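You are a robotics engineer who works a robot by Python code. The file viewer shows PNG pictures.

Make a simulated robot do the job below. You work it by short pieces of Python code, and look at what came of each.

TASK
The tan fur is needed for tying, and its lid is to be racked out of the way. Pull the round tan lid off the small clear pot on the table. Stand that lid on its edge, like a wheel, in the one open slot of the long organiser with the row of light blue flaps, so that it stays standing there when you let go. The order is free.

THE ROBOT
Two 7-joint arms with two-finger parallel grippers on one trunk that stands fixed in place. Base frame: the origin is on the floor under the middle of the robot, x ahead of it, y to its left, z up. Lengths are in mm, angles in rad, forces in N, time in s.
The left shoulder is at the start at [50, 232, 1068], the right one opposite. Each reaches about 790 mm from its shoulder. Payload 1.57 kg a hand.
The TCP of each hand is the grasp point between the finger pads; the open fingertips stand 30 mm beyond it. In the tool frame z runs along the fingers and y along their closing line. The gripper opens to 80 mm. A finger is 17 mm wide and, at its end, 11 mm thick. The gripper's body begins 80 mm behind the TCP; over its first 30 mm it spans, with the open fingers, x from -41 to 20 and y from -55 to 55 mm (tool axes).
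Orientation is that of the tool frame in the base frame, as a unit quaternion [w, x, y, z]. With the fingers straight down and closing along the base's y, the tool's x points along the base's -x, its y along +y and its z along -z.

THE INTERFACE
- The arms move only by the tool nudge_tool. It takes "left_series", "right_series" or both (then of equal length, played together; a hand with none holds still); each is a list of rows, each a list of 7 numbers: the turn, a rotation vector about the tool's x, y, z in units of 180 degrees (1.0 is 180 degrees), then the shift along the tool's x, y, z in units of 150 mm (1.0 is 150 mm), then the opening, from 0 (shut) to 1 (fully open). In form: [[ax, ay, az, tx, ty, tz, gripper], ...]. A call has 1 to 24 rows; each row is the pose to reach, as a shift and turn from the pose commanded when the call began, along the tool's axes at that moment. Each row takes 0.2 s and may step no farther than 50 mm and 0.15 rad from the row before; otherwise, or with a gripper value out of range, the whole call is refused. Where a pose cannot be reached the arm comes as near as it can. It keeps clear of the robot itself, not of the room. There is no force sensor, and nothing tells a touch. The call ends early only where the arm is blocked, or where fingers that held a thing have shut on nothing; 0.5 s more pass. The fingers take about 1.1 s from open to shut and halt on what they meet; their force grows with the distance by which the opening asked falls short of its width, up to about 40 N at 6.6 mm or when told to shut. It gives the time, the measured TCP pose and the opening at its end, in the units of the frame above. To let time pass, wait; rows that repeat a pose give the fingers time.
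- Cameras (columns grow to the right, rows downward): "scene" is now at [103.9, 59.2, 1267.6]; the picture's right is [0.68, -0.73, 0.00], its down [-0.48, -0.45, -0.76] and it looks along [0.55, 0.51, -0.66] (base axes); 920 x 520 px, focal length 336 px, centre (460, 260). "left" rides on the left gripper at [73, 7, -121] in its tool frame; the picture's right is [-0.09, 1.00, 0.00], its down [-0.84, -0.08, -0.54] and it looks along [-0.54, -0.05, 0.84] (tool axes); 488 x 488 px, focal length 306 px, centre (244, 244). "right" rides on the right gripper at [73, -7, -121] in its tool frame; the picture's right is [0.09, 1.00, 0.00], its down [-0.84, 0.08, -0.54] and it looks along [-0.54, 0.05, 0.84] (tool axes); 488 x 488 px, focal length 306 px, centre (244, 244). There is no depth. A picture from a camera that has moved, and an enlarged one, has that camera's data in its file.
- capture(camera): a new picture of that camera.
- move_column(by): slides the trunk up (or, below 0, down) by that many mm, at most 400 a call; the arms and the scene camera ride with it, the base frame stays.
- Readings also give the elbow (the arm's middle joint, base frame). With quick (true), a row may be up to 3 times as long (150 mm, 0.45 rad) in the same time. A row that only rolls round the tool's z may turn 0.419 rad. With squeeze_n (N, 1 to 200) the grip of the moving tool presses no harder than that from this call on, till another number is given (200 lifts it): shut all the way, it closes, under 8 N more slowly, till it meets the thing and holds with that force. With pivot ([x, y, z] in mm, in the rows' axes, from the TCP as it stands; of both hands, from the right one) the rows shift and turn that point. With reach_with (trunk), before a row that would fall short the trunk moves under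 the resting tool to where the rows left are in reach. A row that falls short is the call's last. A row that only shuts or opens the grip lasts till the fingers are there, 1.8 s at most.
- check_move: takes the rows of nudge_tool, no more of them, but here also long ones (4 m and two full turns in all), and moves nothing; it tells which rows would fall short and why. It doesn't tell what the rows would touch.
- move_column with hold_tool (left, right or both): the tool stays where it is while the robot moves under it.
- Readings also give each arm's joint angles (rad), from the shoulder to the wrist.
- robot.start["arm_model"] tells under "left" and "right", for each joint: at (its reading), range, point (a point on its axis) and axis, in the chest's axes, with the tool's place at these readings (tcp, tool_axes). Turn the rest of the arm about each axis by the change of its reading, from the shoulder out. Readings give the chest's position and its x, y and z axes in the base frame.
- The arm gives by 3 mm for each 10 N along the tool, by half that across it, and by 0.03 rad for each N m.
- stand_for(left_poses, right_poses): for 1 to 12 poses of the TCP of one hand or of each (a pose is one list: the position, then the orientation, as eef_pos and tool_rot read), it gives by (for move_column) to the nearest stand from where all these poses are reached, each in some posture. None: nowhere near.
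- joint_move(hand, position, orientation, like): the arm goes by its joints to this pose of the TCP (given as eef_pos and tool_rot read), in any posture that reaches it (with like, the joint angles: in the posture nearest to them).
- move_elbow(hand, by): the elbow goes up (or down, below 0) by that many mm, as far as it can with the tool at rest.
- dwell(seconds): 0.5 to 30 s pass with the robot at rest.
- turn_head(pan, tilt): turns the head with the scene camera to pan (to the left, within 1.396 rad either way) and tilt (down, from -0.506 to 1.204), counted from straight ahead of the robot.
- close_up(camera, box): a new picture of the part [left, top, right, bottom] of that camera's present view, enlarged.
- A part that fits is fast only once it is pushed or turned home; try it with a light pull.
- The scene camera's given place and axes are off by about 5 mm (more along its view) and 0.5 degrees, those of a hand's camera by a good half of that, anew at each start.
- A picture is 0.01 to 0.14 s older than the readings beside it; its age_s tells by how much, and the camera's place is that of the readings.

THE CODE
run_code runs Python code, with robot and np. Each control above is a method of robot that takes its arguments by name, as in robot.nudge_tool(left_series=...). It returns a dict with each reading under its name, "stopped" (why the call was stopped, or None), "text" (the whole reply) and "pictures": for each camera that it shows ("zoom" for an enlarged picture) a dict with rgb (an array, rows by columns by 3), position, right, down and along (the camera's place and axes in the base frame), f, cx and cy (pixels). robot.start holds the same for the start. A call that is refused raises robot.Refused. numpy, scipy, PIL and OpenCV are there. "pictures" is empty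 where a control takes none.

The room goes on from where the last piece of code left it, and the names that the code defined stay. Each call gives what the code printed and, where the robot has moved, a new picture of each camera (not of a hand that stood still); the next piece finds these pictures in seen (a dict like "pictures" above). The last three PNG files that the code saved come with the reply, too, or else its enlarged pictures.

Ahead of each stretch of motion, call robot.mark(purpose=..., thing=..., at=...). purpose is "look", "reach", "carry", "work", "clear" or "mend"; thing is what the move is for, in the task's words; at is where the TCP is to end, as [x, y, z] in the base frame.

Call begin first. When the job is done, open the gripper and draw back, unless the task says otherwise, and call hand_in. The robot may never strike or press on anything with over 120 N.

Request:
begin()

```text
The code runs in /workdir/runs/start0.
t: 0.0
left_eef_pos: [328.9, 341.1, 996.4]
left_tool_rot: [0.0, -0.001, 1.0, 0.0]
left_finger_gap: 80.1
left_joint angles: [-0.182, 1.993, 0.466, 2.072, 2.059, -1.588, 0.646]
left_elbow: [92.7, 495.8, 1192.0]
right_eef_pos: [446.4, 37.7, 1001.5]
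right_tool_rot: [0.0, 0.0, 1.0, -0.001]
right_finger_gap: 80.2
right_joint angles: [1.74, -0.005, -1.304, 1.197, -1.504, 1.88, -1.906]
right_elbow: [337.4, -211.5, 1122.4]
trunk travel left (down, up): [-236.0, 206.0]
chest position: [-0.5, 0.8, 1066.7]
chest axes: [[1.0, 0.0, 0.0], [0.0, 1.0, 0.0], [0.0, 0.0, 1.0]]
head pan, tilt: [0.747, 0.714]
at 0 s; pictures: scene, right, left
```

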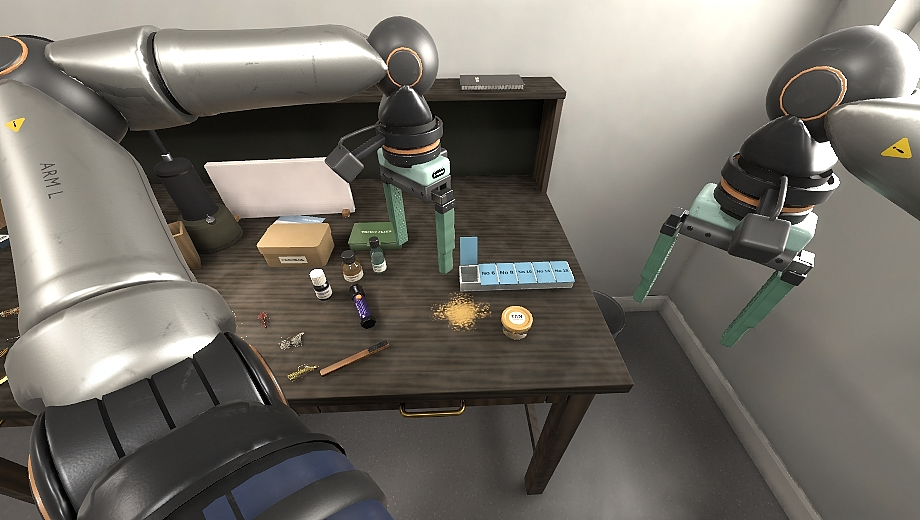

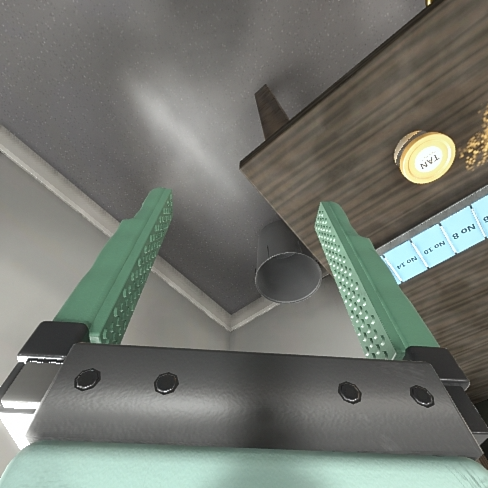

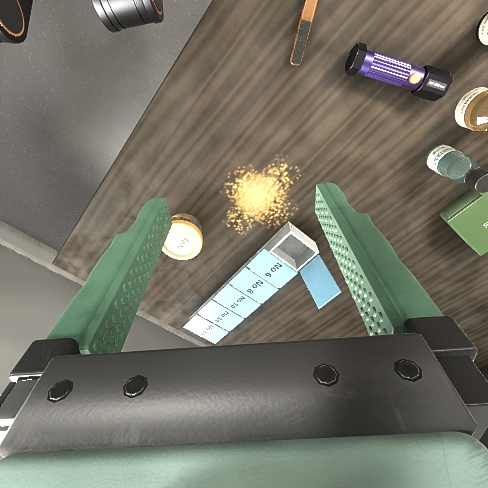

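```python
import numpy as np
from PIL import Image
print(robot.start.keys())
for k,v in robot.start['pictures'].items():
    print(k,{a:b for a,b in v.items() if a!='rgb'})
print(robot.start['arm_model'])
z1=robot.close_up(camera='scene',box=[440,220,600,350])
z2=robot.close_up(camera='left',box=[150,180,350,360])
z3=robot.close_up(camera='right',box=[380,110,480,210])
for i,z in enumerate([z1,z2,z3]):
    p=z['pictures']['zoom']; print({a:b for a,b in p.items() if a!='rgb'},p['rgb'].shape)
    Image.fromarray(p['rgb']).save(f'z{i}.png')
```

```text
dict_keys(['stopped', 'text', 't', 'left_eef_pos', 'left_tool_rot', 'left_finger_gap', 'left_joint angles', 'left_elbow', 'right_eef_pos', 'right_tool_rot', 'right_finger_gap', 'right_joint angles', 'right_elbow', 'trunk travel left (down, up)', 'chest position', 'chest axes', 'head pan, tilt', 'pictures', 'arm_model'])
scene {'position': array([ 103.9,   59.2, 1267.6]), 'right': array([ 0.68  , -0.7333,  0.    ]), 'down': array([-0.4804, -0.4455, -0.7555]), 'along': array([ 0.554 ,  0.5137, -0.6552]), 'f': 335.7, 'cx': 460.0, 'cy': 260.0, 'age_s': 0.051}
right {'position': array([ 375.3,   30.7, 1122.4]), 'right': array([-9.090e-02,  9.959e-01, -7.000e-04]), 'down': array([0.8368, 0.0767, 0.542 ]), 'along': array([ 0.5398,  0.0488, -0.8404]), 'f': 306.5, 'cx': 244.0, 'cy': 244.0, 'age_s': 0.024}
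left {'position': array([ 256.8,  346. , 1117.2]), 'right': array([9.030e-02, 9.959e-01, 2.000e-04]), 'down': array([ 0.837 , -0.076 ,  0.5418]), 'along': array([ 0.5396, -0.0488, -0.8405]), 'f': 306.5, 'cx': 244.0, 'cy': 244.0, 'age_s': 0.053}
{'left': {'at': [-0.18151, 1.99386, 0.466, 2.0724, 2.06019, -1.58825, 0.64542], 'range': [[-1.15192, 2.96706], [-0.40143, 2.56563], [-2.56563, 2.56563], [0.03491, 2.51327], [-2.86234, 2.86234], [-2.00713, 2.00713], [-3.00197, 3.00197]], 'point': [[50.0, 167.7, 0.0], [50.0, 232.1, 0.0], [56.5, 312.6, 35.7], [90.9, 496.9, 123.8], [174.3, 456.4, 134.8], [329.2, 340.1, 138.2], [329.3, 340.1, 83.2]], 'axis': [[0.0, -1.0, 0.0], [0.9836, 0.0, -0.1805], [-0.0741, -0.9118, -0.4038], [0.2949, 0.3668, -0.8823], [-0.7997, 0.6002, -0.0178], [-0.6003, -0.7998, -0.0003], [-0.0004, -0.0001, 1.0]], 'slides': [False, False, False, False, False, False, False], 'tcp': [329.3, 340.1, -71.8], 'tool_axes': [[-1.0, -0.0016, -0.0004], [-0.0016, 1.0, 0.0001], [0.0004, 0.0001, -1.0]]}, 'right': {'at': [1.74097, -0.00541, -1.30306, 1.19677, -1.50482, 1.87937, -1.90607], 'range': [[-1.15192, 2.96706], [-0.40143, 2.56563], [-2.56563, 2.56563], [0.03491, 2.51327], [-2.86234, 2.86234], [-2.00713, 2.00713], [-3.00197, 3.00197]], 'point': [[50.0, -167.7, 0.0], [50.0, -232.1, 0.0], [137.1, -231.6, 15.0], [339.2, -211.2, 55.1], [386.6, -136.1, 84.0], [447.4, 38.2, 142.9], [447.3, 38.2, 87.9]], 'axis': [[0.0, -1.0, 0.0], [0.1693, 0.0, -0.9856], [0.9855, 0.0054, 0.1693], [-0.1619, -0.2645, 0.9507], [0.3137, 0.8996, 0.3037], [-0.9443, 0.3292, 0.0], [0.0, 0.0, -1.0]], 'slides': [False, False, False, False, False, False, False], 'tcp': [447.3, 38.2, -67.1], 'tool_axes': [[-1.0, 0.0002, 0.0], [0.0002, 1.0, 0.0], [0.0, 0.0, -1.0]]}}
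{'position': array([ 103.9,   59.2, 1267.6]), 'right': array([ 0.68  , -0.7333,  0.    ]), 'down': array([-0.4804, -0.4455, -0.7555]), 'along': array([ 0.554 ,  0.5137, -0.6552]), 'f': 1343.0, 'cx': 220.0, 'cy': 160.0, 'age_s': 0.051} (520, 920, 3)
{'position': array([ 256.8,  346. , 1117.2]), 'right': array([9.030e-02, 9.959e-01, 2.000e-04]), 'down': array([ 0.837 , -0.076 ,  0.5418]), 'along': array([ 0.5396, -0.0488, -0.8405]), 'f': 747.8, 'cx': 229.4, 'cy': 180.6, 'age_s': 0.053} (488, 488, 3)
{'position': array([ 375.3,   30.7, 1122.4]), 'right': array([-9.090e-02,  9.959e-01, -7.000e-04]), 'down': array([0.8368, 0.0767, 0.542 ]), 'along': array([ 0.5398,  0.0488, -0.8404]), 'f': 1495.6, 'cx': -663.7, 'cy': 653.9, 'age_s': 0.024} (488, 488, 3)
at 0 s; pictures: z0.png, z1.png, z2.png
```

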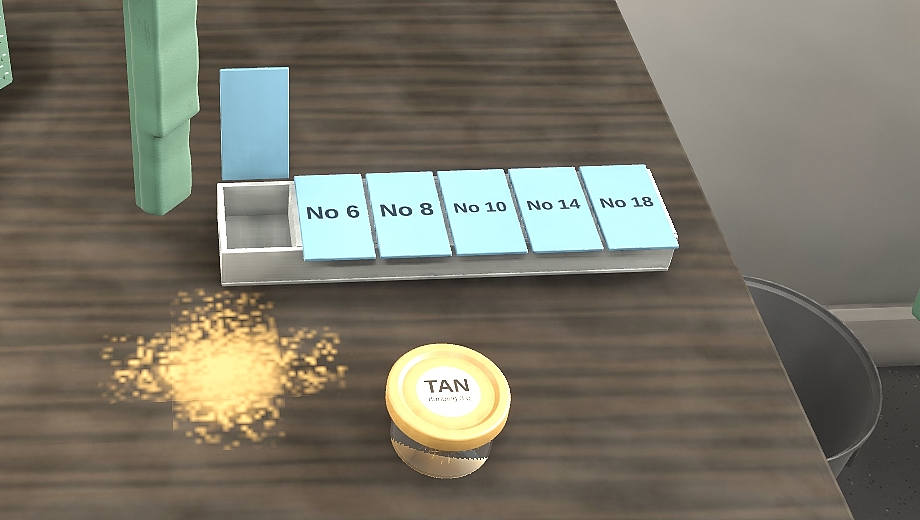

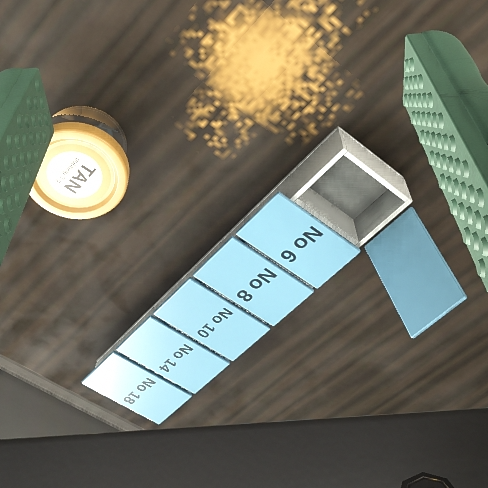

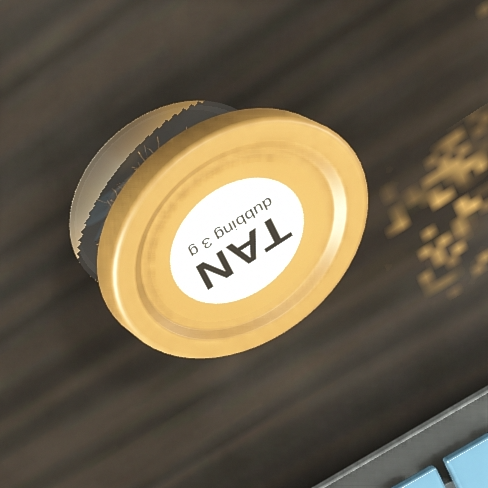

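```python
def zoom(cam,box,name=None):
    p=robot.close_up(camera=cam,box=box)['pictures']['zoom']
    if name: Image.fromarray(p['rgb']).save(name+'.png')
    return p
def ray(p,u,v):
    d=p['along']+p['right']*(u-p['cx'])/p['f']+p['down']*(v-p['cy'])/p['f']
    return np.array(p['position'],float),d/np.linalg.norm(d)
def tri(*rs):
    A=np.zeros((3,3));b=np.zeros(3)
    for o,d in rs:
        M=np.eye(3)-np.outer(d,d);A+=M;b+=M@o
    x=np.linalg.solve(A,b)
    return x,[round(float(np.linalg.norm(np.cross(x-o,d))),2) for o,d in rs]
def atz(p,u,v,z):
    o,d=ray(p,u,v);return o+d*(z-o[2])/d[2]
def proj(p,X):
    X=np.array(X,float)-p['position']
    w=X@p['along'];return np.stack([p['cx']+p['f']*(X@p['right'])/w,p['cy']+p['f']*(X@p['down'])/w],-1)
A0,B0,C0=[z['pictures']['zoom'] for z in (z1,z2,z3)]
print(tri(ray(A0,448,391),ray(B0,75,177),ray(C0,237,240)))
print(tri(ray(B0,75,177),ray(C0,237,240)))
for a,b in [((217,183),(412,203)),((219,253),(338,128)),((220,68),(467,298)),((288,68),(414,339)),((678,246),(82,383)),((647,165),(158,424)),((305,260),(279,193))]:
    print(tri(ray(A0,*a),ray(B0,*b)))
S1=zoom('scene',[470,295,570,350],'s1')
S2=zoom('scene',[420,232,530,296],'s2')
L1=zoom('left',[260,215,350,315],'l1')
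```

```text
(array([461.34363096, 246.89255361, 786.15715409]), [3.86, 1.59, 2.81])
(array([461.87626845, 245.37951642, 783.11971477]), [0.23, 0.23])
(array([491.92957647, 422.41280836, 789.16615089]), [1.34, 1.34])
(array([444.48743607, 381.88678208, 794.89698141]), [5.89, 5.89])
(array([510.77863508, 438.09814729, 846.1745139 ]), [2.15, 2.15])
(array([538.02482787, 414.51956518, 843.55072014]), [1.74, 1.74])
(array([615.90709388, 219.0831624 , 787.38204653]), [2.32, 2.32])
(array([660.49783813, 261.76971601, 787.19235507]), [2.87, 2.87])
(array([480.87849379, 352.09974986, 787.10591955]), [1.66, 1.66])
at 0 s; pictures: s1.png, s2.png, l1.png
```

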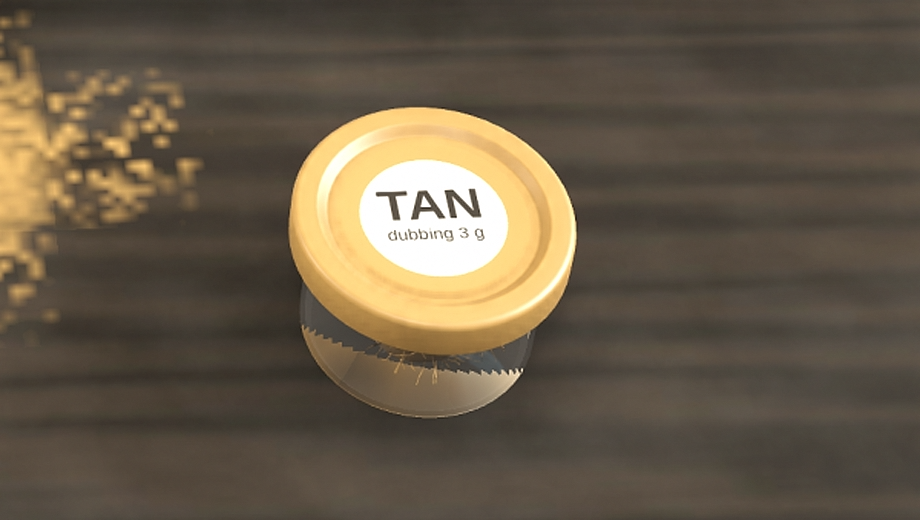

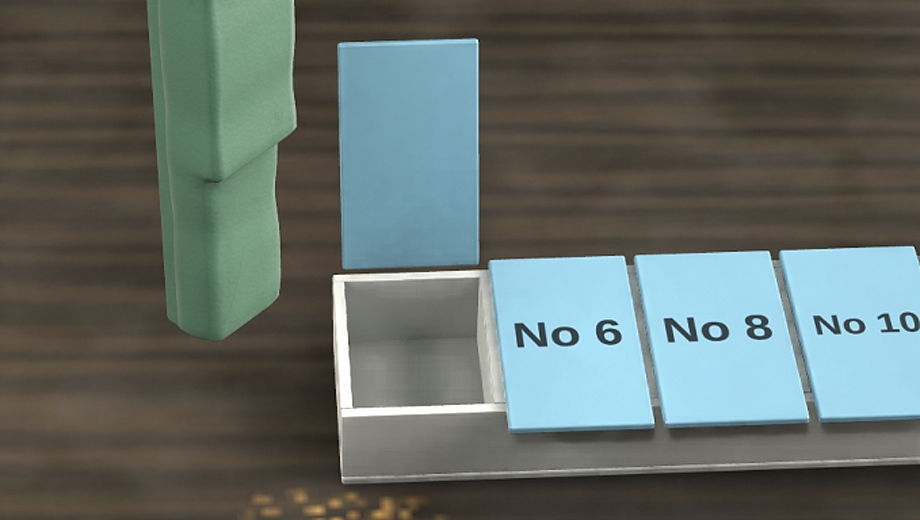

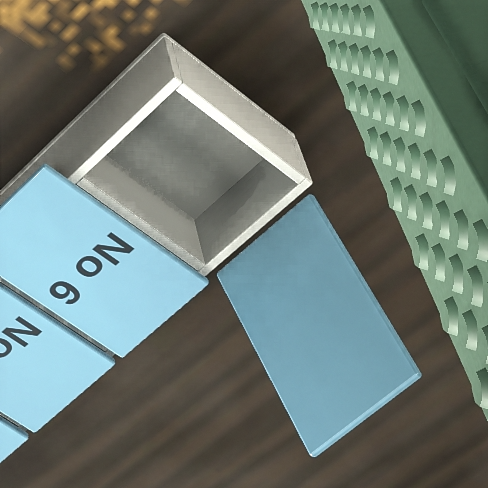

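```python
np.set_printoptions(precision=1,suppress=True)
pts={'o_fl':((338,415),(177,77)),'o_rl':((333,275),(312,183)),'b_fl':((341,483),(163,34)),
'i_rl':((344,281),(298,183)),'i_rr':((479,277),(204,263)),'i_fr':((485,403),(81,182)),'i_fl':((352,407),(176,91)),
'flap_tl':((338,42),(421,376)),'flap_tr':((478,39),(312,458)),'flap_bl':((342,268),(313,194)),'flap_br':((479,264),(218,273)),
'n6_fl':((510,430),(46,165)),'n6_rl':((489,261),(208,280)),'floor_rr':((478,338),(196,219))}
P={}
for k,(a,b) in pts.items():
    P[k],e=tri(ray(S2,*a),ray(L1,*b));print(k,P[k],e)
for z in (783,786):
  for cam,i in ((S2,0),(L1,1)):
    q=[atz(cam,*pts[k][i],z) for k in ('i_rl','i_rr','i_fr','i_fl')]
    print(z,np.array(q).tolist() and np.mean(q,0),[round(np.linalg.norm(q[j]-q[(j+1)%4]),1) for j in range(4)],np.degrees(np.arctan2(*(q[0]-q[3])[1::-1])))
L2=zoom('left',[150,200,220,270],'l2')
R1=zoom('right',[385,118,467,200],'r1')
print(atz(S1,289,215,783),atz(S1,577,235,783))
```

```text
o_fl [455.9 387.  787.5] [1.41, 1.41]
o_rl [492.2 422.7 788.1] [1.79, 1.79]
b_fl [456.4 386.4 763.4] [1.3, 1.3]
i_rl [492.2 419.  788. ] [2.03, 2.03]
i_rr [517.5 394.2 787.6] [2.22, 2.22]
i_fr [483.1 361.3 790.2] [0.36, 0.36]
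i_fl [460.7 386.8 786.8] [1.57, 1.57]
flap_tl [510.8 438.1 845.9] [2.04, 2.04]
flap_tr [537.  413.4 844.8] [2.09, 2.09]
flap_bl [496.3 423.3 787.5] [1.82, 1.82]
flap_br [522.3 398.3 786.5] [2.26, 2.26]
n6_fl [480.5 352.2 787.3] [1.83, 1.83]
n6_rl [522.4 395.1 789.3] [2.35, 2.35]
floor_rr [519.6 395.3 763.7] [2.09, 2.09]
783 [494.5 394.2 783. ] [np.float64(35.9), np.float64(47.5), np.float64(33.6), np.float64(47.4)] 45.18216682327201
783 [490.1 391.1 783. ] [np.float64(35.6), np.float64(45.2), np.float64(37.0), np.float64(45.8)] 45.52328431398294
786 [492.1 392.2 786. ] [np.float64(35.7), np.float64(47.3), np.float64(33.4), np.float64(47.1)] 45.18216682327195
786 [488.  390.7 786. ] [np.float64(35.2), np.float64(44.8), np.float64(36.6), np.float64(45.4)] 45.52328431398295
[446.9 273.3 783. ] [481.7 228.3 783. ]
at 0 s; pictures: l2.png, r1.png
```

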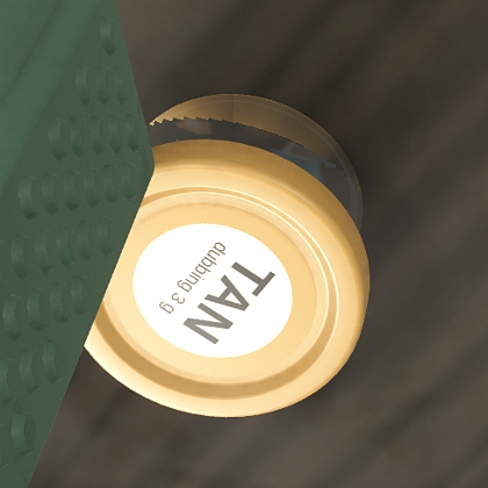

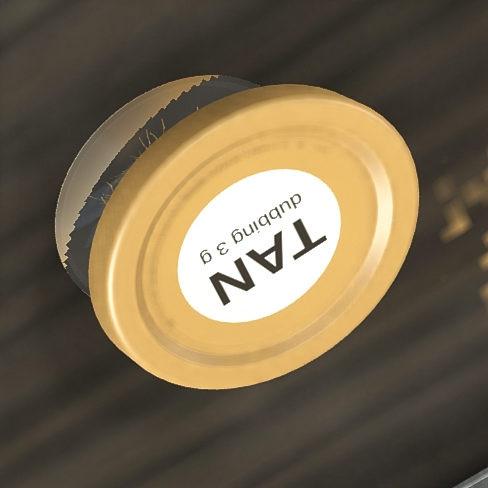

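```python
import cv2
from scipy.optimize import least_squares
from scipy.spatial.transform import Rotation as Rot
def label_ell(p):
    im=p['rgb'].astype(int)
    m=((im.min(2)>215)).astype(np.uint8)
    m=cv2.morphologyEx(m,cv2.MORPH_OPEN,np.ones((3,3),np.uint8))
    cs,_=cv2.findContours(m,cv2.RETR_EXTERNAL,cv2.CHAIN_APPROX_NONE)
    c=max(cs,key=cv2.contourArea)
    return cv2.fitEllipse(cv2.convexHull(c)),c[:,0,:]
E={}
for n,p in (('S',S1),('L',L2),('R',R1)):
    E[n]=label_ell(p);print(E[n][0])
rs=[ray(p,*E[n][0][0]) for n,p in (('S',S1),('L',L2),('R',R1))]
print(tri(*rs),tri(rs[0],rs[1]),tri(rs[0],rs[2]),tri(rs[1],rs[2]))
def circ(c,r,z,n=120):
    t=np.linspace(0,2*np.pi,n);return np.stack([c[0]+r*np.cos(t),c[1]+r*np.sin(t),z+0*t],1)
def draw(p,curves,name,cols=None):
    im=np.ascontiguousarray(p['rgb'].copy())
    cols=cols or [(255,0,0),(0,255,0),(0,0,255),(255,0,255),(0,255,255),(255,255,0)]
    for i,c in enumerate(curves):
        cv2.polylines(im,[np.round(proj(p,c)*8).astype(np.int32)],False,cols[i%len(cols)],1,cv2.LINE_AA,3)
    Image.fromarray(im).save(name+'.png')
for n,p in (('S',S1),('L',L2),('R',R1)):
    c=atz(p,*E[n][0][0],785)
    print(c)
    draw(p,[circ(c,26.5,786),circ(c,26.5,777),circ(c,24,757)],'f'+n)
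```

```text
((433.20758056640625, 217.74374389648438), (113.52936553955078, 149.1309356689453), 103.26358795166016)
((212.10035705566406, 290.23419189453125), (130.99427795410156, 160.8223876953125), 105.96426391601562)
((258.7010192871094, 245.37596130371094), (130.2549285888672, 180.7001495361328), 50.42412567138672)
(array([461. , 246.7, 785.9]), [3.95, 2.28, 2.65]) (array([456.2, 247.7, 793.1]), [1.75, 1.75]) (array([463.8, 249. , 782.7]), [3.01, 3.01]) (array([461.5, 245.2, 782.6]), [0.84, 0.84])
[464.4 251.  785. ]
[459.1 245.8 785. ]
[461.7 244.2 785. ]
at 0 s; pictures: fS.png, fL.png, fR.png
```

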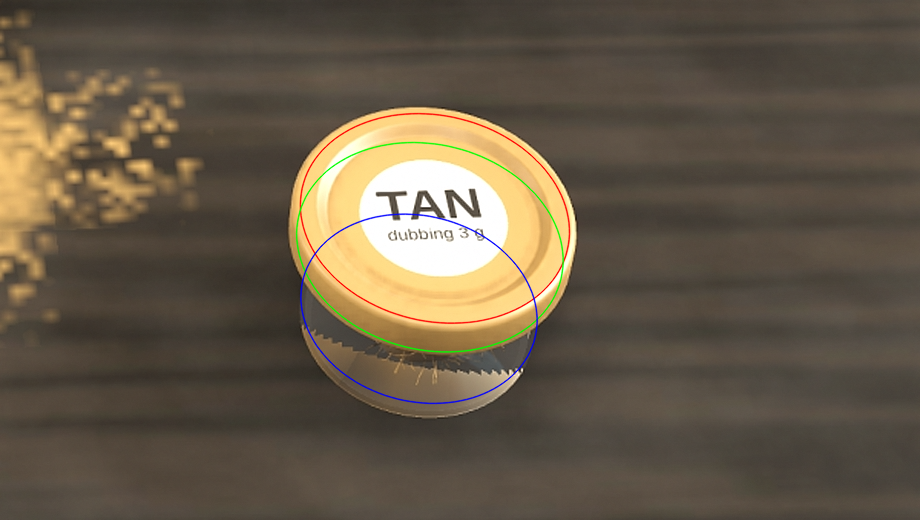

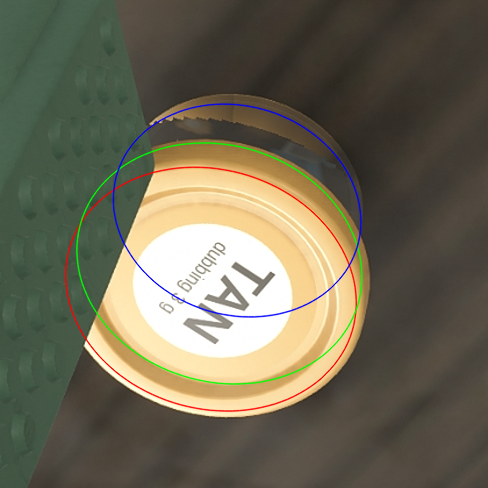

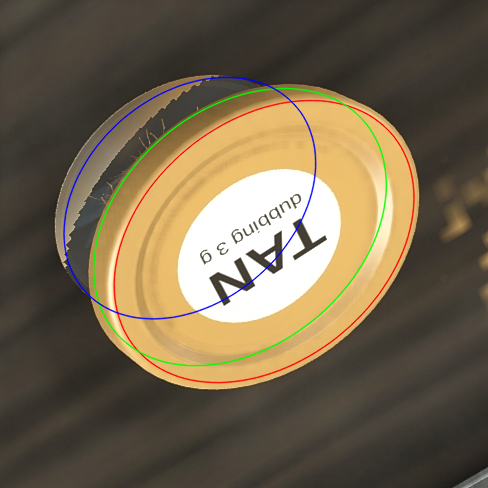

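```python
def mosaic(cam,k=4,tiles=None):
    W,H=(920,520) if cam=='scene' else (488,488)
    im=np.zeros((H*k,W*k,3),np.uint8);out=None
    for j in range(k):
        for i in range(k):
            if tiles and not tiles(i,j): continue
            p=zoom(cam,[i*W/k,j*H/k,(i+1)*W/k,(j+1)*H/k])
            im[j*H:(j+1)*H,i*W:(i+1)*W]=p['rgb']
            if out is None:
                out=dict(p);out['cx']=p['cx']+i*W;out['cy']=p['cy']+j*H
    out['rgb']=im;out['cam']=cam
    return out
M={}
M['S0']=mosaic('scene',4,lambda i,j:i>=1 and j<=3)
M['L0']=mosaic('left',4,lambda i,j:j<3)
M['R0']=mosaic('right',4,lambda i,j:j<3)
for k,p in M.items(): print(k,p['f'],p['cx'],p['cy'])
def ortho(p,z,x0=250,x1=700,y0=50,y1=550,s=2):
    ys=y1-np.arange(int((y1-y0)*s))/s; xs=x1-np.arange(int((x1-x0)*s))/s
    X,Y=np.meshgrid(xs,ys,indexing='ij')
    uv=proj(p,np.stack([X,Y,X*0+z],-1)).astype(np.float32)-0.5
    return cv2.remap(p['rgb'],uv[...,0],uv[...,1],cv2.INTER_LINEAR)
for k,p in M.items(): Image.fromarray(ortho(p,752)).save('o'+k+'.png')
```

```text
S0 1343.0 1840.0 1040.0
L0 1225.9 976.0 976.0
R0 1225.9 976.0 976.0
at 0 s; pictures: oS0.png, oL0.png, oR0.png
```

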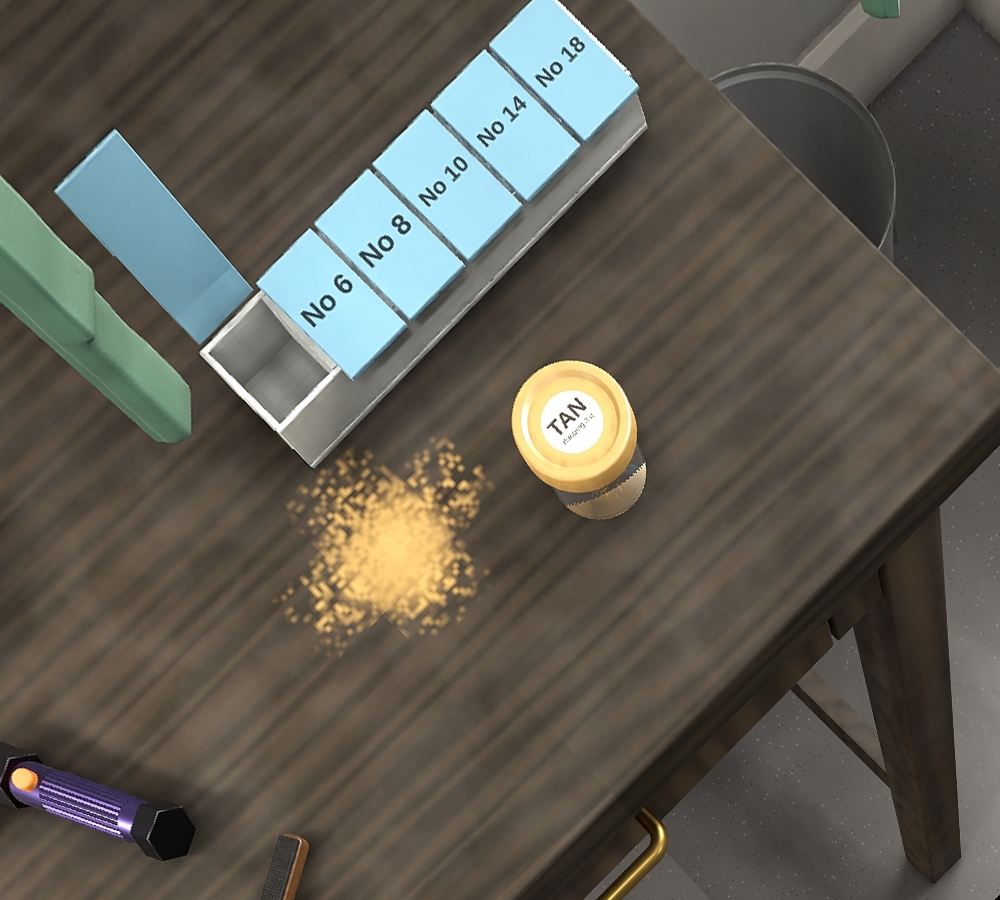

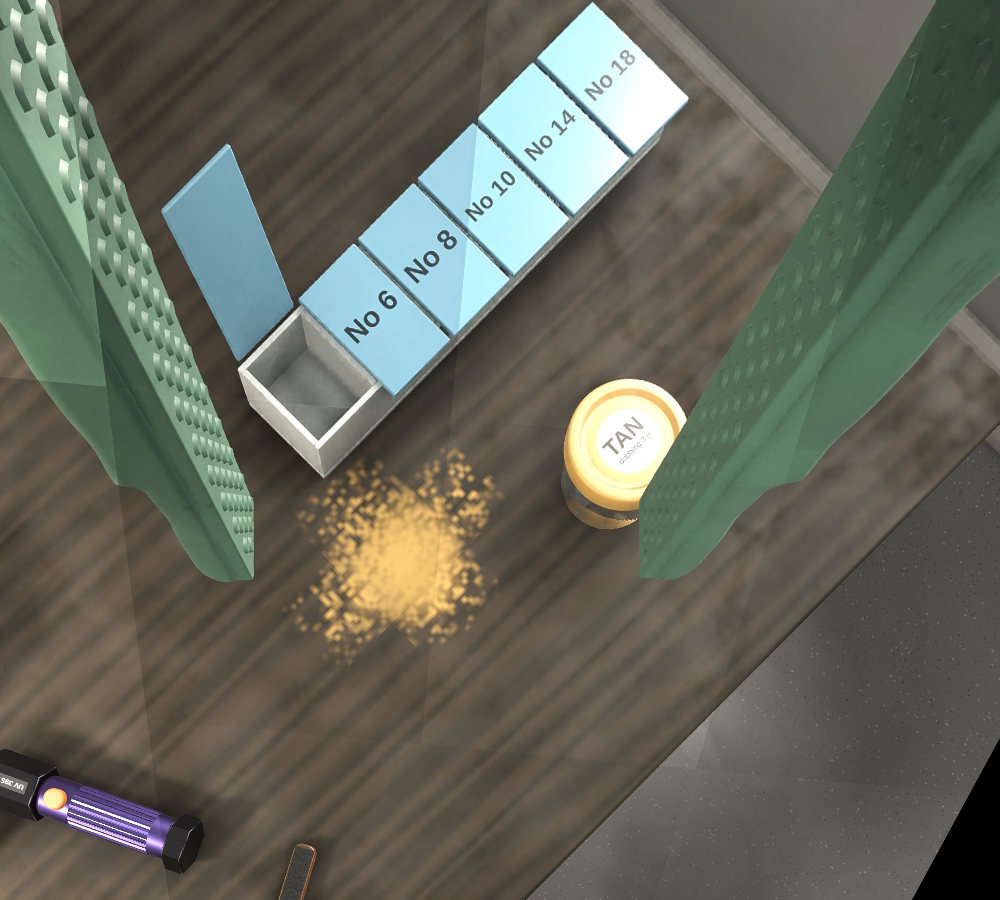

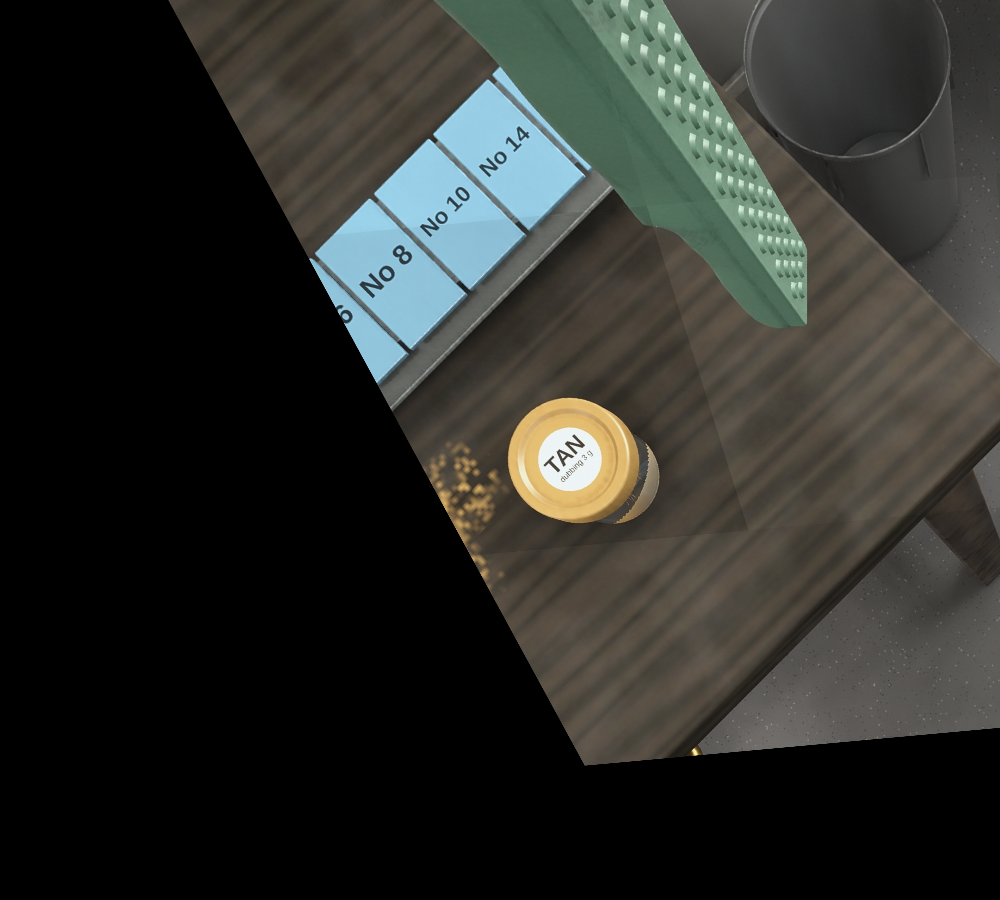

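```python
def hp(im,s1=1.0,s2=10):
    g=np.log(cv2.cvtColor(im,cv2.COLOR_RGB2GRAY).astype(np.float32)+10)
    return cv2.GaussianBlur(g,(0,0),s1)-cv2.GaussianBlur(g,(0,0),s2)
def okmask(im,kind):
    r,g,b=[im[...,i].astype(int) for i in range(3)]
    if kind=='table': return (r>=g)&(r>b+4)
    if kind=='flap': return (b>r+15)&(b>150)|((im.max(2)<150)&(b>=r)&(b>=g-3))
def match(ka,kb,z,kind,cams=None,step=40,h=30,sr=22,thr=0.8,box=(250,700,50,550),s=2):
    x0,x1,y0,y1=box
    pa,pb=(M[ka],M[kb]) if cams is None else (cams(M[ka]),cams(M[kb]))
    a,b=ortho(pa,z,*box,s),ortho(pb,z,*box,s)
    ma,mb=okmask(a,kind),okmask(b,kind);A,B=hp(a),hp(b);out=[]
    for i in range(h+sr,a.shape[0]-h-sr,step):
        for j in range(h+sr,a.shape[1]-h-sr,step):
            if ma[i-h-5:i+h+5,j-h-5:j+h+5].mean()<.97 or mb[i-h-5:i+h+5,j-h-5:j+h+5].mean()<.97: continue
            r=cv2.matchTemplate(B[i-h-sr:i+h+sr+1,j-h-sr:j+h+sr+1],A[i-h:i+h+1,j-h:j+h+1],cv2.TM_CCOEFF_NORMED)
            _,mx,_,(u,v)=cv2.minMaxLoc(r)
            if mx<thr or min(u,v)<1 or max(u,v)>=2*sr: continue
            g=np.array([r[v,u+1]-r[v,u-1],r[v+1,u]-r[v-1,u]])/2
            Hs=np.array([[r[v,u+1]+r[v,u-1]-2*mx,0],[0,r[v+1,u]+r[v-1,u]-2*mx]]);Hs[0,1]=Hs[1,0]=(r[v+1,u+1]+r[v-1,u-1]-r[v+1,u-1]-r[v-1,u+1])/4
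            d=-np.linalg.solve(Hs,g)
            if np.abs(d).max()>1.5: continue
            Xa=[x1-i/s,y1-j/s,z];Xb=[x1-(i+v-sr+d[1])/s,y1-(j+u-sr+d[0])/s,z]
            out.append((kind,ka,proj(pa,Xa),kb,proj(pb,Xb)))
    return out
MT=[]
for a,b in (('S0','L0'),('S0','R0'),('L0','R0')):
    m1=match(a,b,752,'table');m2=match(a,b,779,'flap',step=20,h=18)
    print(a,b,len(m1),len(m2));MT+=m1+m2
CI={'scene':0,'left':1,'right':2}
def corr(p,x=None,cam=None):
    x=XC if x is None else x
    cam=cam or p['cam'];e=x[6*CI[cam]:6*CI[cam]+6]
    R=np.stack([p['right'],p['down'],p['along']],1)
    R2=R@Rot.from_rotvec(e[3:]/1000).as_matrix()
    q=dict(p);q['position']=p['position']+R@e[:3];q['right'],q['down'],q['along']=R2.T
    return q
def atzv(p,uv,z):
    d=p['along']+np.outer((uv[:,0]-p['cx'])/p['f'],p['right'])+np.outer((uv[:,1]-p['cy'])/p['f'],p['down'])
    return p['position']+d*((z-p['position'][2])/d[:,2])[:,None]
def tomos(pz,pm,u,v): return np.array([pm['cx']+(u-pz['cx'])*pm['f']/pz['f'],pm['cy']+(v-pz['cy'])*pm['f']/pz['f']])
LB={k:tomos(p,M[k],E[n][0][0][0]+.5,E[n][0][0][1]+.5) for k,n,p in (('S0','S',S1),('L0','L',L2),('R0','R',R1))}
for a,b in (('S0','L0'),('S0','R0'),('L0','R0')): MT+=[('lid',a,LB[a],b,LB[b])]*3
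ZI={'table':18,'flap':19,'lid':20}
sig=np.array([3,3,5,5,5,5]+[1.7,1.7,3,3,3,3]*2,float)
def bundle(MT,extra=None):
    G={}
    for k,a,ua,b,ub in MT: G.setdefault((k,a,b),[]).append((*ua,*ub))
    G={k:np.array(v) for k,v in G.items()}
    def f(x):
        r=[x[:18]/sig]
        for (k,a,b),v in G.items():
            d=(atzv(corr(M[a],x),v[:,:2],x[ZI[k]])-atzv(corr(M[b],x),v[:,2:],x[ZI[k]]))[:,:2].ravel()/0.4
            r.append(np.sign(d)*np.sqrt(np.log1p(d*d)))
        if extra: r.append(extra(x))
        return np.concatenate(r)
    s=least_squares(f,np.r_[np.zeros(18),752,779,783])
    print(s.x[:18].reshape(3,6),s.x[18:],'sd',np.sqrt(np.diag(np.linalg.inv(s.jac.T@s.jac)))[18:],'med',np.median(np.abs(s.fun[18:]))*0.4)
    return s.x
XC=bundle(MT)
for k in LB: print(atz(corr(M[k]),*LB[k],XC[20]))
```

```text
S0 L0 141 45
S0 R0 69 32
L0 R0 32 35
[[ 2.  -1.   0.3 -9.2 -0.7  4.6]
 [-0.4  1.3  1.2  2.4  0.  -0.5]
 [ 1.  -1.8 -1.5 -0.4  2.5 -0.1]] [751.3 779.6 785.8] sd [3.1 3.  2.9] med 0.11149064872795603
[459.2 245.8 785.8]
[459.2 245.9 785.8]
[459.1 245.9 785.8]
at 0 s; pictures: none, as the robot has not moved
```

```python
for p,c in ((S1,'scene'),(S2,'scene'),(L1,'left'),(L2,'left'),(R1,'right')): p['cam']=c
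for k,(a,b) in pts.items():
    P[k],e=tri(ray(corr(S2),*a),ray(corr(L1),*b));print(k,P[k],e)
c=np.array([459.2,245.9])
for n,p in (('S',S1),('L',L2),('R',R1)):
    draw(corr(p),[circ(c,27.9,785.3),circ(c,27.9,778.5),circ(c,24.3,751.5)],'f'+n)
```

```text
o_fl [460.6 388.  777.4] [0.13, 0.13]
o_rl [498.2 424.8 776.9] [0.08, 0.08]
b_fl [461.  387.4 752.7] [0.25, 0.25]
i_rl [498.1 420.9 777. ] [0.32, 0.32]
i_rr [523.3 395.2 777.3] [0.33, 0.33]
i_fr [487.6 361.5 781. ] [1.39, 1.39]
i_fl [465.4 387.8 776.7] [0.0, 0.0]
flap_tl [517.3 440.3 836.2] [0.15, 0.15]
flap_tr [543.1 414.6 836. ] [0.04, 0.04]
flap_bl [502.4 425.3 776.3] [0.07, 0.07]
flap_br [528.3 399.4 776. ] [0.34, 0.34]
n6_fl [485.  352.2 778.1] [0.12, 0.12]
n6_rl [528.3 396.1 779. ] [0.43, 0.43]
floor_rr [525.5 396.4 752.6] [0.19, 0.19]
at 0 s; pictures: fS.png, fL.png, fR.png
```

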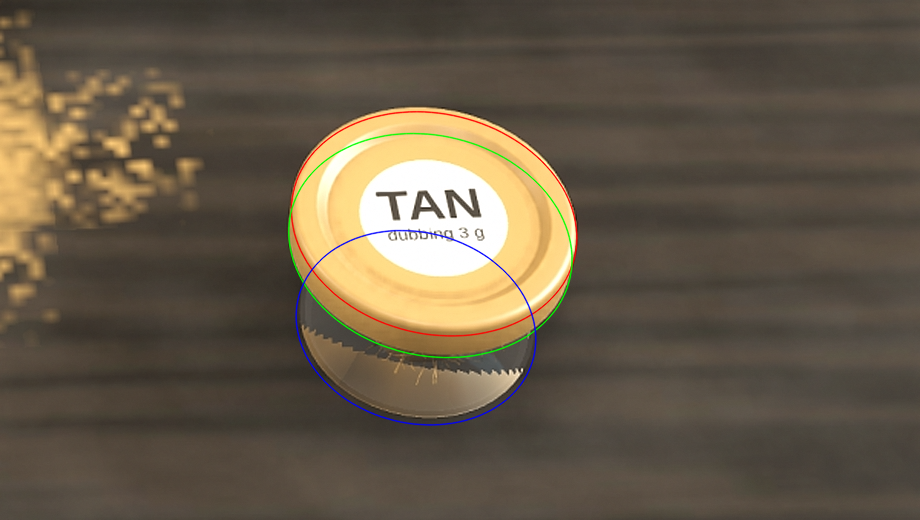

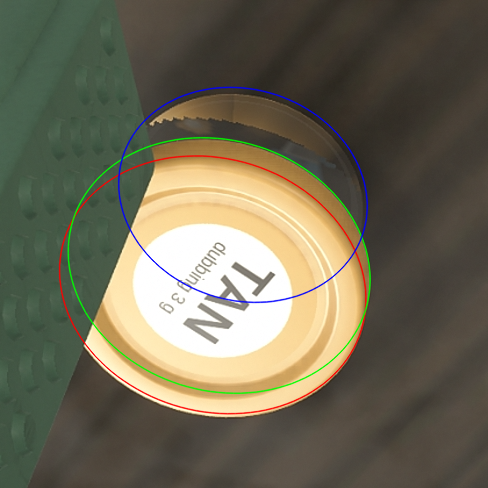

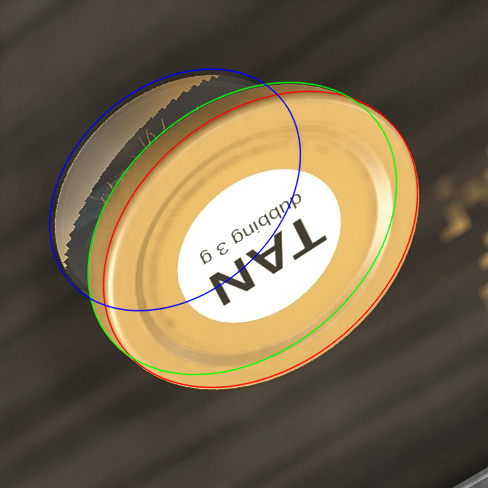

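```python
def Rq(q): return Rot.from_quat([q[1],q[2],q[3],q[0]]).as_matrix()
def qR(R):
    q=Rot.from_matrix(R).as_quat();return [q[3],q[0],q[1],q[2]]
def boxl(x0,x1,y0,y1,z0,z1):
    return np.array([[x0,y0,z0],[x1,y0,z0],[x1,y1,z0],[x0,y1,z0],[x0,y0,z0],[x0,y0,z1],[x1,y0,z1],[x1,y0,z0],[x1,y0,z1],[x1,y1,z1],[x1,y1,z0],[x1,y1,z1],[x0,y1,z1],[x0,y1,z0],[x0,y1,z1],[x0,y0,z1]],float)
def gl(pos,R,gap):
    return [np.array(pos)+b@R.T for b in (boxl(-8.5,8.5,gap/2,gap/2+11,0,30),boxl(-8.5,8.5,-gap/2,-gap/2-11,0,30),boxl(-41,20,-55,55,-110,-80))]
st=robot.start
G1=zoom('scene',[300,100,520,290]);G1['cam']='scene'
G2=zoom('scene',[610,160,860,360]);G2['cam']='scene'
G3=zoom('scene',[620,250,790,355]);G3['cam']='scene'
draw(corr(G1),gl(st['left_eef_pos'],Rq(st['left_tool_rot']),80),'g1')
draw(corr(G2),gl(st['right_eef_pos'],Rq(st['right_tool_rot']),80),'g2')
draw(corr(G3),gl(st['right_eef_pos'],Rq(st['right_tool_rot']),80),'g3')
```

```text
at 0 s; pictures: g1.png, g2.png, g3.png
```

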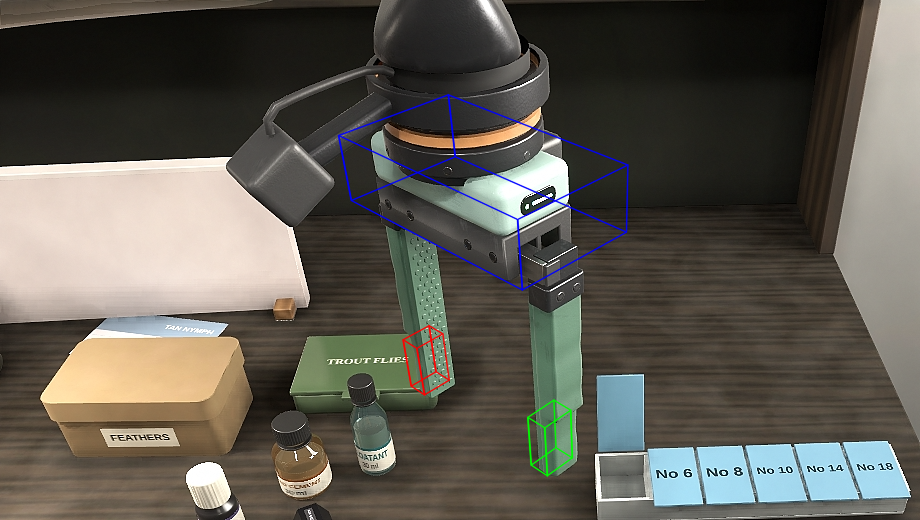

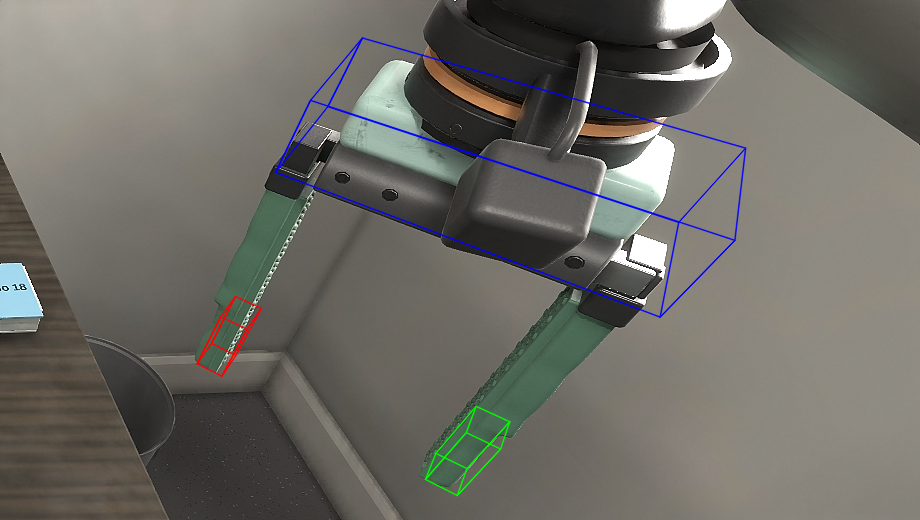

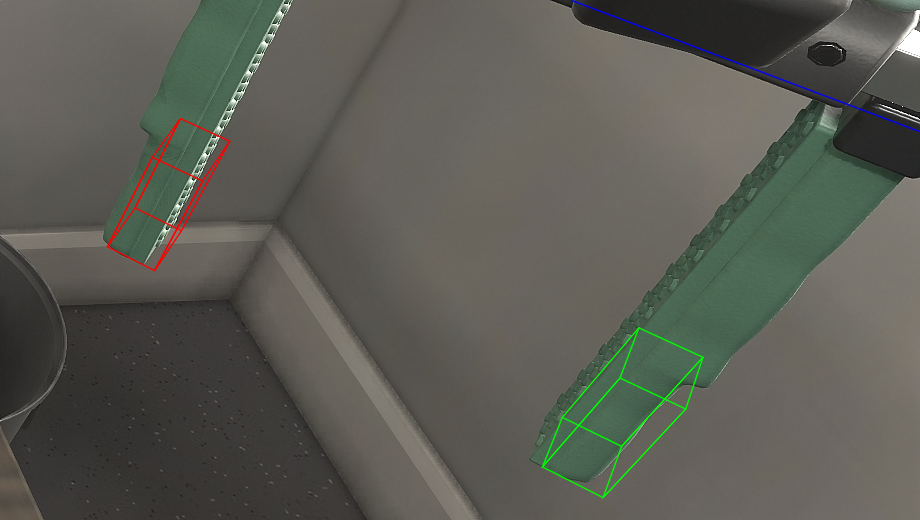

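```python
AM=st['arm_model']
def fk(h,q,chest=np.array(st['chest position'])):
    m=AM[h];R=np.eye(3);t=np.zeros(3);js=[]
    for i in range(7):
        p=np.array(m['point'][i]);a=np.array(m['axis'][i]);a=a/np.linalg.norm(a)
        js.append(R@p+t+chest)
        Ri=Rot.from_rotvec(a*(q[i]-m['at'][i])).as_matrix()
        t=t+R@(p-Ri@p);R=R@Ri
    return R@np.array(m['tcp'])+t+chest,R@np.array(m['tool_axes']).T,np.array(js)
def ik(h,p,R,q0,w=2.0):
    rg=np.array(AM[h]['range']);q0=np.clip(q0,rg[:,0]+.03,rg[:,1]-.03)
    def f(q):
        a,B,_=fk(h,q);return np.r_[a-p,200*Rot.from_matrix(B@R.T).as_rotvec(),w*(q-q0)]
    s=least_squares(f,q0,bounds=(rg[:,0]+.02,rg[:,1]-.02));return s.x,np.linalg.norm(s.fun[:6])
Z=np.array([0,0,1.])
def hv(h): return np.array([np.cos(np.radians(h)),np.sin(np.radians(h)),0])
def tiltR(h,g,camup=False):
    g=np.radians(g);z=np.sin(g)*hv(h)-np.cos(g)*Z;x=-np.cos(g)*hv(h)-np.sin(g)*Z
    if camup:x=-x
    return np.stack([x,np.cross(z,x),z],1)
CMD={h:[np.array(st[h+'_eef_pos'],float),Rq(st[h+'_tool_rot']),1.0] for h in('left','right')}
def rows(h,poses):
    p0,R0,_=CMD[h]
    return [[*map(float,Rot.from_matrix(R0.T@R).as_rotvec()/np.pi),*map(float,R0.T@(p-p0)/150),float(np.clip(g,0,1))] for p,R,g in poses]
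def prof(n,ramp=2):
    v=np.array([min(1,(i+1)/(ramp+1),(n-i)/(ramp+1)) for i in range(n)]);return np.cumsum(v)/v.sum()
def seg(a,b,n,via=(),ramp=2):
    out=[];rv=Rot.from_matrix(a[1].T@b[1]).as_rotvec()
    for s in prof(n,ramp):
        c=[np.array(a[0],float),*[np.array(v,float) for v in via],np.array(b[0],float)]
        while len(c)>1:c=[c[i]*(1-s)+c[i+1]*s for i in range(len(c)-1)]
        out.append([c[0],a[1]@Rot.from_rotvec(rv*s).as_matrix(),a[2]+(b[2]-a[2])*s])
    return out
POT=np.array([459.2,245.9,751.3])
np.set_printoptions(precision=2,suppress=True,linewidth=160)
for hL in (-30,-45,-60):
    RL=tiltR(hL,71,True);pL=POT+5*hv(hL)+11.5*Z-30*RL[:,2]
    path=seg(CMD['left'],[pL-30*hv(hL)+20*Z,RL,1],22)
    q=np.array(st['left_joint angles'])
    for i,(p,R,g) in enumerate(path):
        q,e=ik('left',p,R,q)
        if i%7==0: print(hL,i,q,round(e,1),fk('left',q)[2][3])
    print(robot.check_move(left_series=rows('left',path))['text'])
for hR,g in ((70,35),(80,40),(90,40)):
    RR=tiltR(hR,g);pR=POT+31*Z-26*RR[:,2]
    path=seg(CMD['right'],[pR,RR,1],22)
    q=np.array(st['right_joint angles'])
    for i,(p,R,g) in enumerate(path): q,e=ik('right',p,R,q)
    print(hR,q,round(e,1),fk('right',q)[2][3])
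    print(robot.check_move(right_series=rows('right',path))['text'])
```

```text
-30 0 [-0.19  1.99  0.46  2.06  2.07 -1.58  0.67] 0.0 [  90.97  498.58 1188.41]
-30 7 [-0.24  1.67  0.31  1.97  2.16 -1.31  1.15] 0.0 [  76.25  525.46 1095.16]
-30 14 [-0.47  1.12  0.39  2.06  1.92 -0.93  1.73] 0.0 [ 10.91 501.61 950.85]
-30 21 [-0.51  0.78  0.15  2.14  1.33 -0.4   2.52] 0.0 [-35.72 441.17 875.71]
every row is in reach
-45 0 [-0.19  1.99  0.46  2.06  2.07 -1.58  0.66] 0.0 [  91.56  498.1  1189.24]
-45 7 [-0.38  1.81  0.35  1.89  2.28 -1.3   1.01] 0.0 [  95.45  517.05 1132.02]
-45 14 [-0.52  1.55  0.21  1.87  2.49 -0.85  1.28] 0.0 [  65.48  527.4  1055.22]
-45 21 [-0.38  1.24 -0.13  1.93  2.65 -0.36  1.43] 0.0 [ 31.66 511.08 969.66]
every row is in reach
-60 0 [-0.2   1.99  0.46  2.05  2.08 -1.58  0.66] 0.0 [  92.15  497.62 1190.08]
-60 7 [-0.49  1.92  0.4   1.81  2.36 -1.34  0.9 ] 0.0 [ 116.37  506.83 1153.92]
-60 14 [-0.87  1.82  0.42  1.68  2.81 -1.    0.98] 0.0 [ 123.71  516.   1104.94]
-60 21 [-1.13  1.62  0.59  1.89  2.84 -0.51  1.39] 47.8 [  80.31  526.42 1062.78]
left hand would fall short: row 17, 18, 19, 20, 21, 22 (row 17: joint 1, 5 at its end (1 is at the shoulder); short by 5.0 mm and 0.035 rad; another posture of the arm reaches the last pose; with reach_with the robot looks for a place from which the rows are in reach)
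70 [ 1.4  -0.21 -1.67  1.12 -1.79  0.83 -2.98] 0.1 [ 329.01 -151.45 1015.67]
every row is in reach
80 [ 1.59 -0.18 -1.99  1.24 -1.57  0.47 -2.98] 20.3 [ 336.21 -161.26 1064.95]
right hand would fall short: row 19, 20, 21, 22 (row 19: joint 7 at its end (1 is at the shoulder); short by 5.0 mm and 0.035 rad; another posture of the arm reaches the last pose; with reach_with the robot looks for a place from which the rows are in reach)
90 [ 1.67 -0.19 -2.11  1.3  -1.57  0.33 -2.98] 46.4 [ 335.11 -159.16 1084.91]
right hand would fall short: row 17, 18, 19, 20, 21, 22 (row 17: joint 7 at its end (1 is at the shoulder); short by 12.0 mm and 0.07 rad; another posture of the arm reaches the last pose; with reach_with the robot looks for a place from which the rows are in reach)
at 0 s; pictures: scene
```

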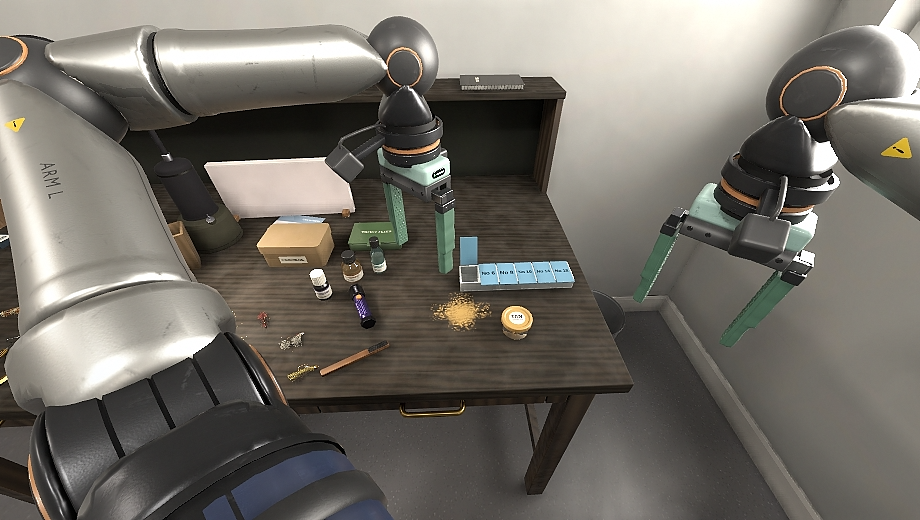

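```python
M['S0f']=mosaic('scene',2)
a=ortho(corr(M['S0f']),751.3,-200,700,0,1000,1);b=ortho(corr(M['L0']),751.3,-200,700,0,1000,1)
for im,n in ((a,'oa'),(b,'ob')):
    for x in range(-200,701,100):
        cv2.line(im,(0,700-x),(12,700-x),(255,0,0),2);cv2.putText(im,str(x),(14,705-x),0,.45,(255,0,0),1)
    for y in range(0,1001,100):
        cv2.line(im,(1000-y,0),(1000-y,12),(255,0,0),2);cv2.putText(im,str(y),(985-y,26),0,.45,(255,0,0),1)
    Image.fromarray(im).save(n+'.png')
def sim(h,path,q,every=99):
    for i,(p,R,g) in enumerate(path):
        q,e=ik(h,p,R,q)
        if i%every==every-1 or i==len(path)-1: print(h,i,q,round(e,1),'elbow',fk(h,q)[2][3])
    return q
hL=-38;RL=tiltR(hL,71,True);pL=POT+5*hv(hL)+11.5*Z-30*RL[:,2]
hR=80;RR=tiltR(hR,38,True);pR=POT+31*Z-26*RR[:,2]
qL=sim('left',seg(CMD['left'],[pL,RL,1],20),np.array(st['left_joint angles']))
qR_=sim('right',seg(CMD['right'],[pR,RR,1],20),np.array(st['right_joint angles']))
print(robot.check_move(right_series=rows('right',seg(CMD['right'],[pR,RR,1],20)),left_series=rows('left',seg(CMD['left'],[pL,RL,1],20)))['text'])
for C,inc,hh in (([430,220,880],45,80),([430,240,900],55,80),([440,240,900],55,90)):
    C=np.array(C,float)
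    RR2=tiltR(hh,38+inc,True);pR2=C-26*RR2[:,2]
    n=np.cos(np.radians(inc))*Z-np.sin(np.radians(inc))*hv(hh);e=np.sin(np.radians(inc))*Z+np.cos(np.radians(inc))*hv(hh)
    RL2=np.stack([np.cross(-n,-e),-n,-e],1);pL2=C+35*e
    print(C,inc,RL2[:,0],np.linalg.norm(Rot.from_matrix(RL.T@RL2).as_rotvec()))
    sim('right',seg([pR,RR,1],[pR2,RR2,1],10),qR_)
    q=sim('left',seg([pL,RL,1],[pL2+40*e,RL2,1],14),qL)
    RL3=tiltR(10,0);sim('left',seg([pL2,RL2,1],[np.array([494,391.5,824]),RL3,1],10),q)
```

```text
left 19 [-1.13  2.26  0.    1.99  1.77  0.88  2.94] 13.4 elbow [ 227.77  459.94 1128.27]
right 19 [ 1.2  -0.19 -1.38  1.07 -1.88  0.96 -0.23] 0.0 elbow [ 316.93 -157.75  965.81]
left hand would fall short: row 16, 17, 18, 19, 20 (row 16: joint 1, 5 at its end (1 is at the shoulder); short by 15.0 mm and 0.14 rad; another posture of the arm reaches the last pose; with reach_with the robot looks for a place from which the rows are in reach)
[430. 220. 880.] 45 [-0.98  0.17  0.  ] 2.323826732945688
right 9 [ 0.84  0.19 -1.21  1.59 -1.67  0.34 -0.61] 0.0 elbow [ 272.27 -269.31  876.86]
left 13 [-0.72  2.55  0.02  1.48  0.24  1.27  2.54] 0.0 elbow [ 226.    397.78 1236.34]
left 9 [-0.92  2.55  0.05  1.33 -0.32  0.86  2.98] 37.2 elbow [ 256.26  397.41 1198.26]
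[430. 240. 900.] 55 [-0.98  0.17  0.  ] 2.410904727645431
right 9 [ 0.66  0.05 -1.01  1.49 -1.42  0.39 -1.08] 0.0 elbow [ 237.75 -229.54  839.39]
left 13 [-0.59  2.55  0.06  1.52  0.03  1.24  2.72] 0.0 elbow [ 201.92  397.1  1258.86]
left 9 [-0.92  2.55  0.05  1.33 -0.32  0.86  2.98] 37.2 elbow [ 256.26  397.41 1198.26]
[440. 240. 900.] 55 [-1.  0.  0.] 2.2793497085591503
right 9 [ 0.68 -0.06 -0.84  1.27 -1.25  0.74 -1.32] 0.0 elbow [ 244.6  -200.14  847.44]
left 13 [-0.52  2.55  0.    1.61  0.08  1.12  2.82] 0.0 elbow [ 188.28  398.14 1268.08]
left 9 [-0.92  2.55  0.05  1.33 -0.32  0.86  2.98] 37.2 elbow [ 256.26  397.41 1198.26]
at 0 s; pictures: scene, oa.png, ob.png
```

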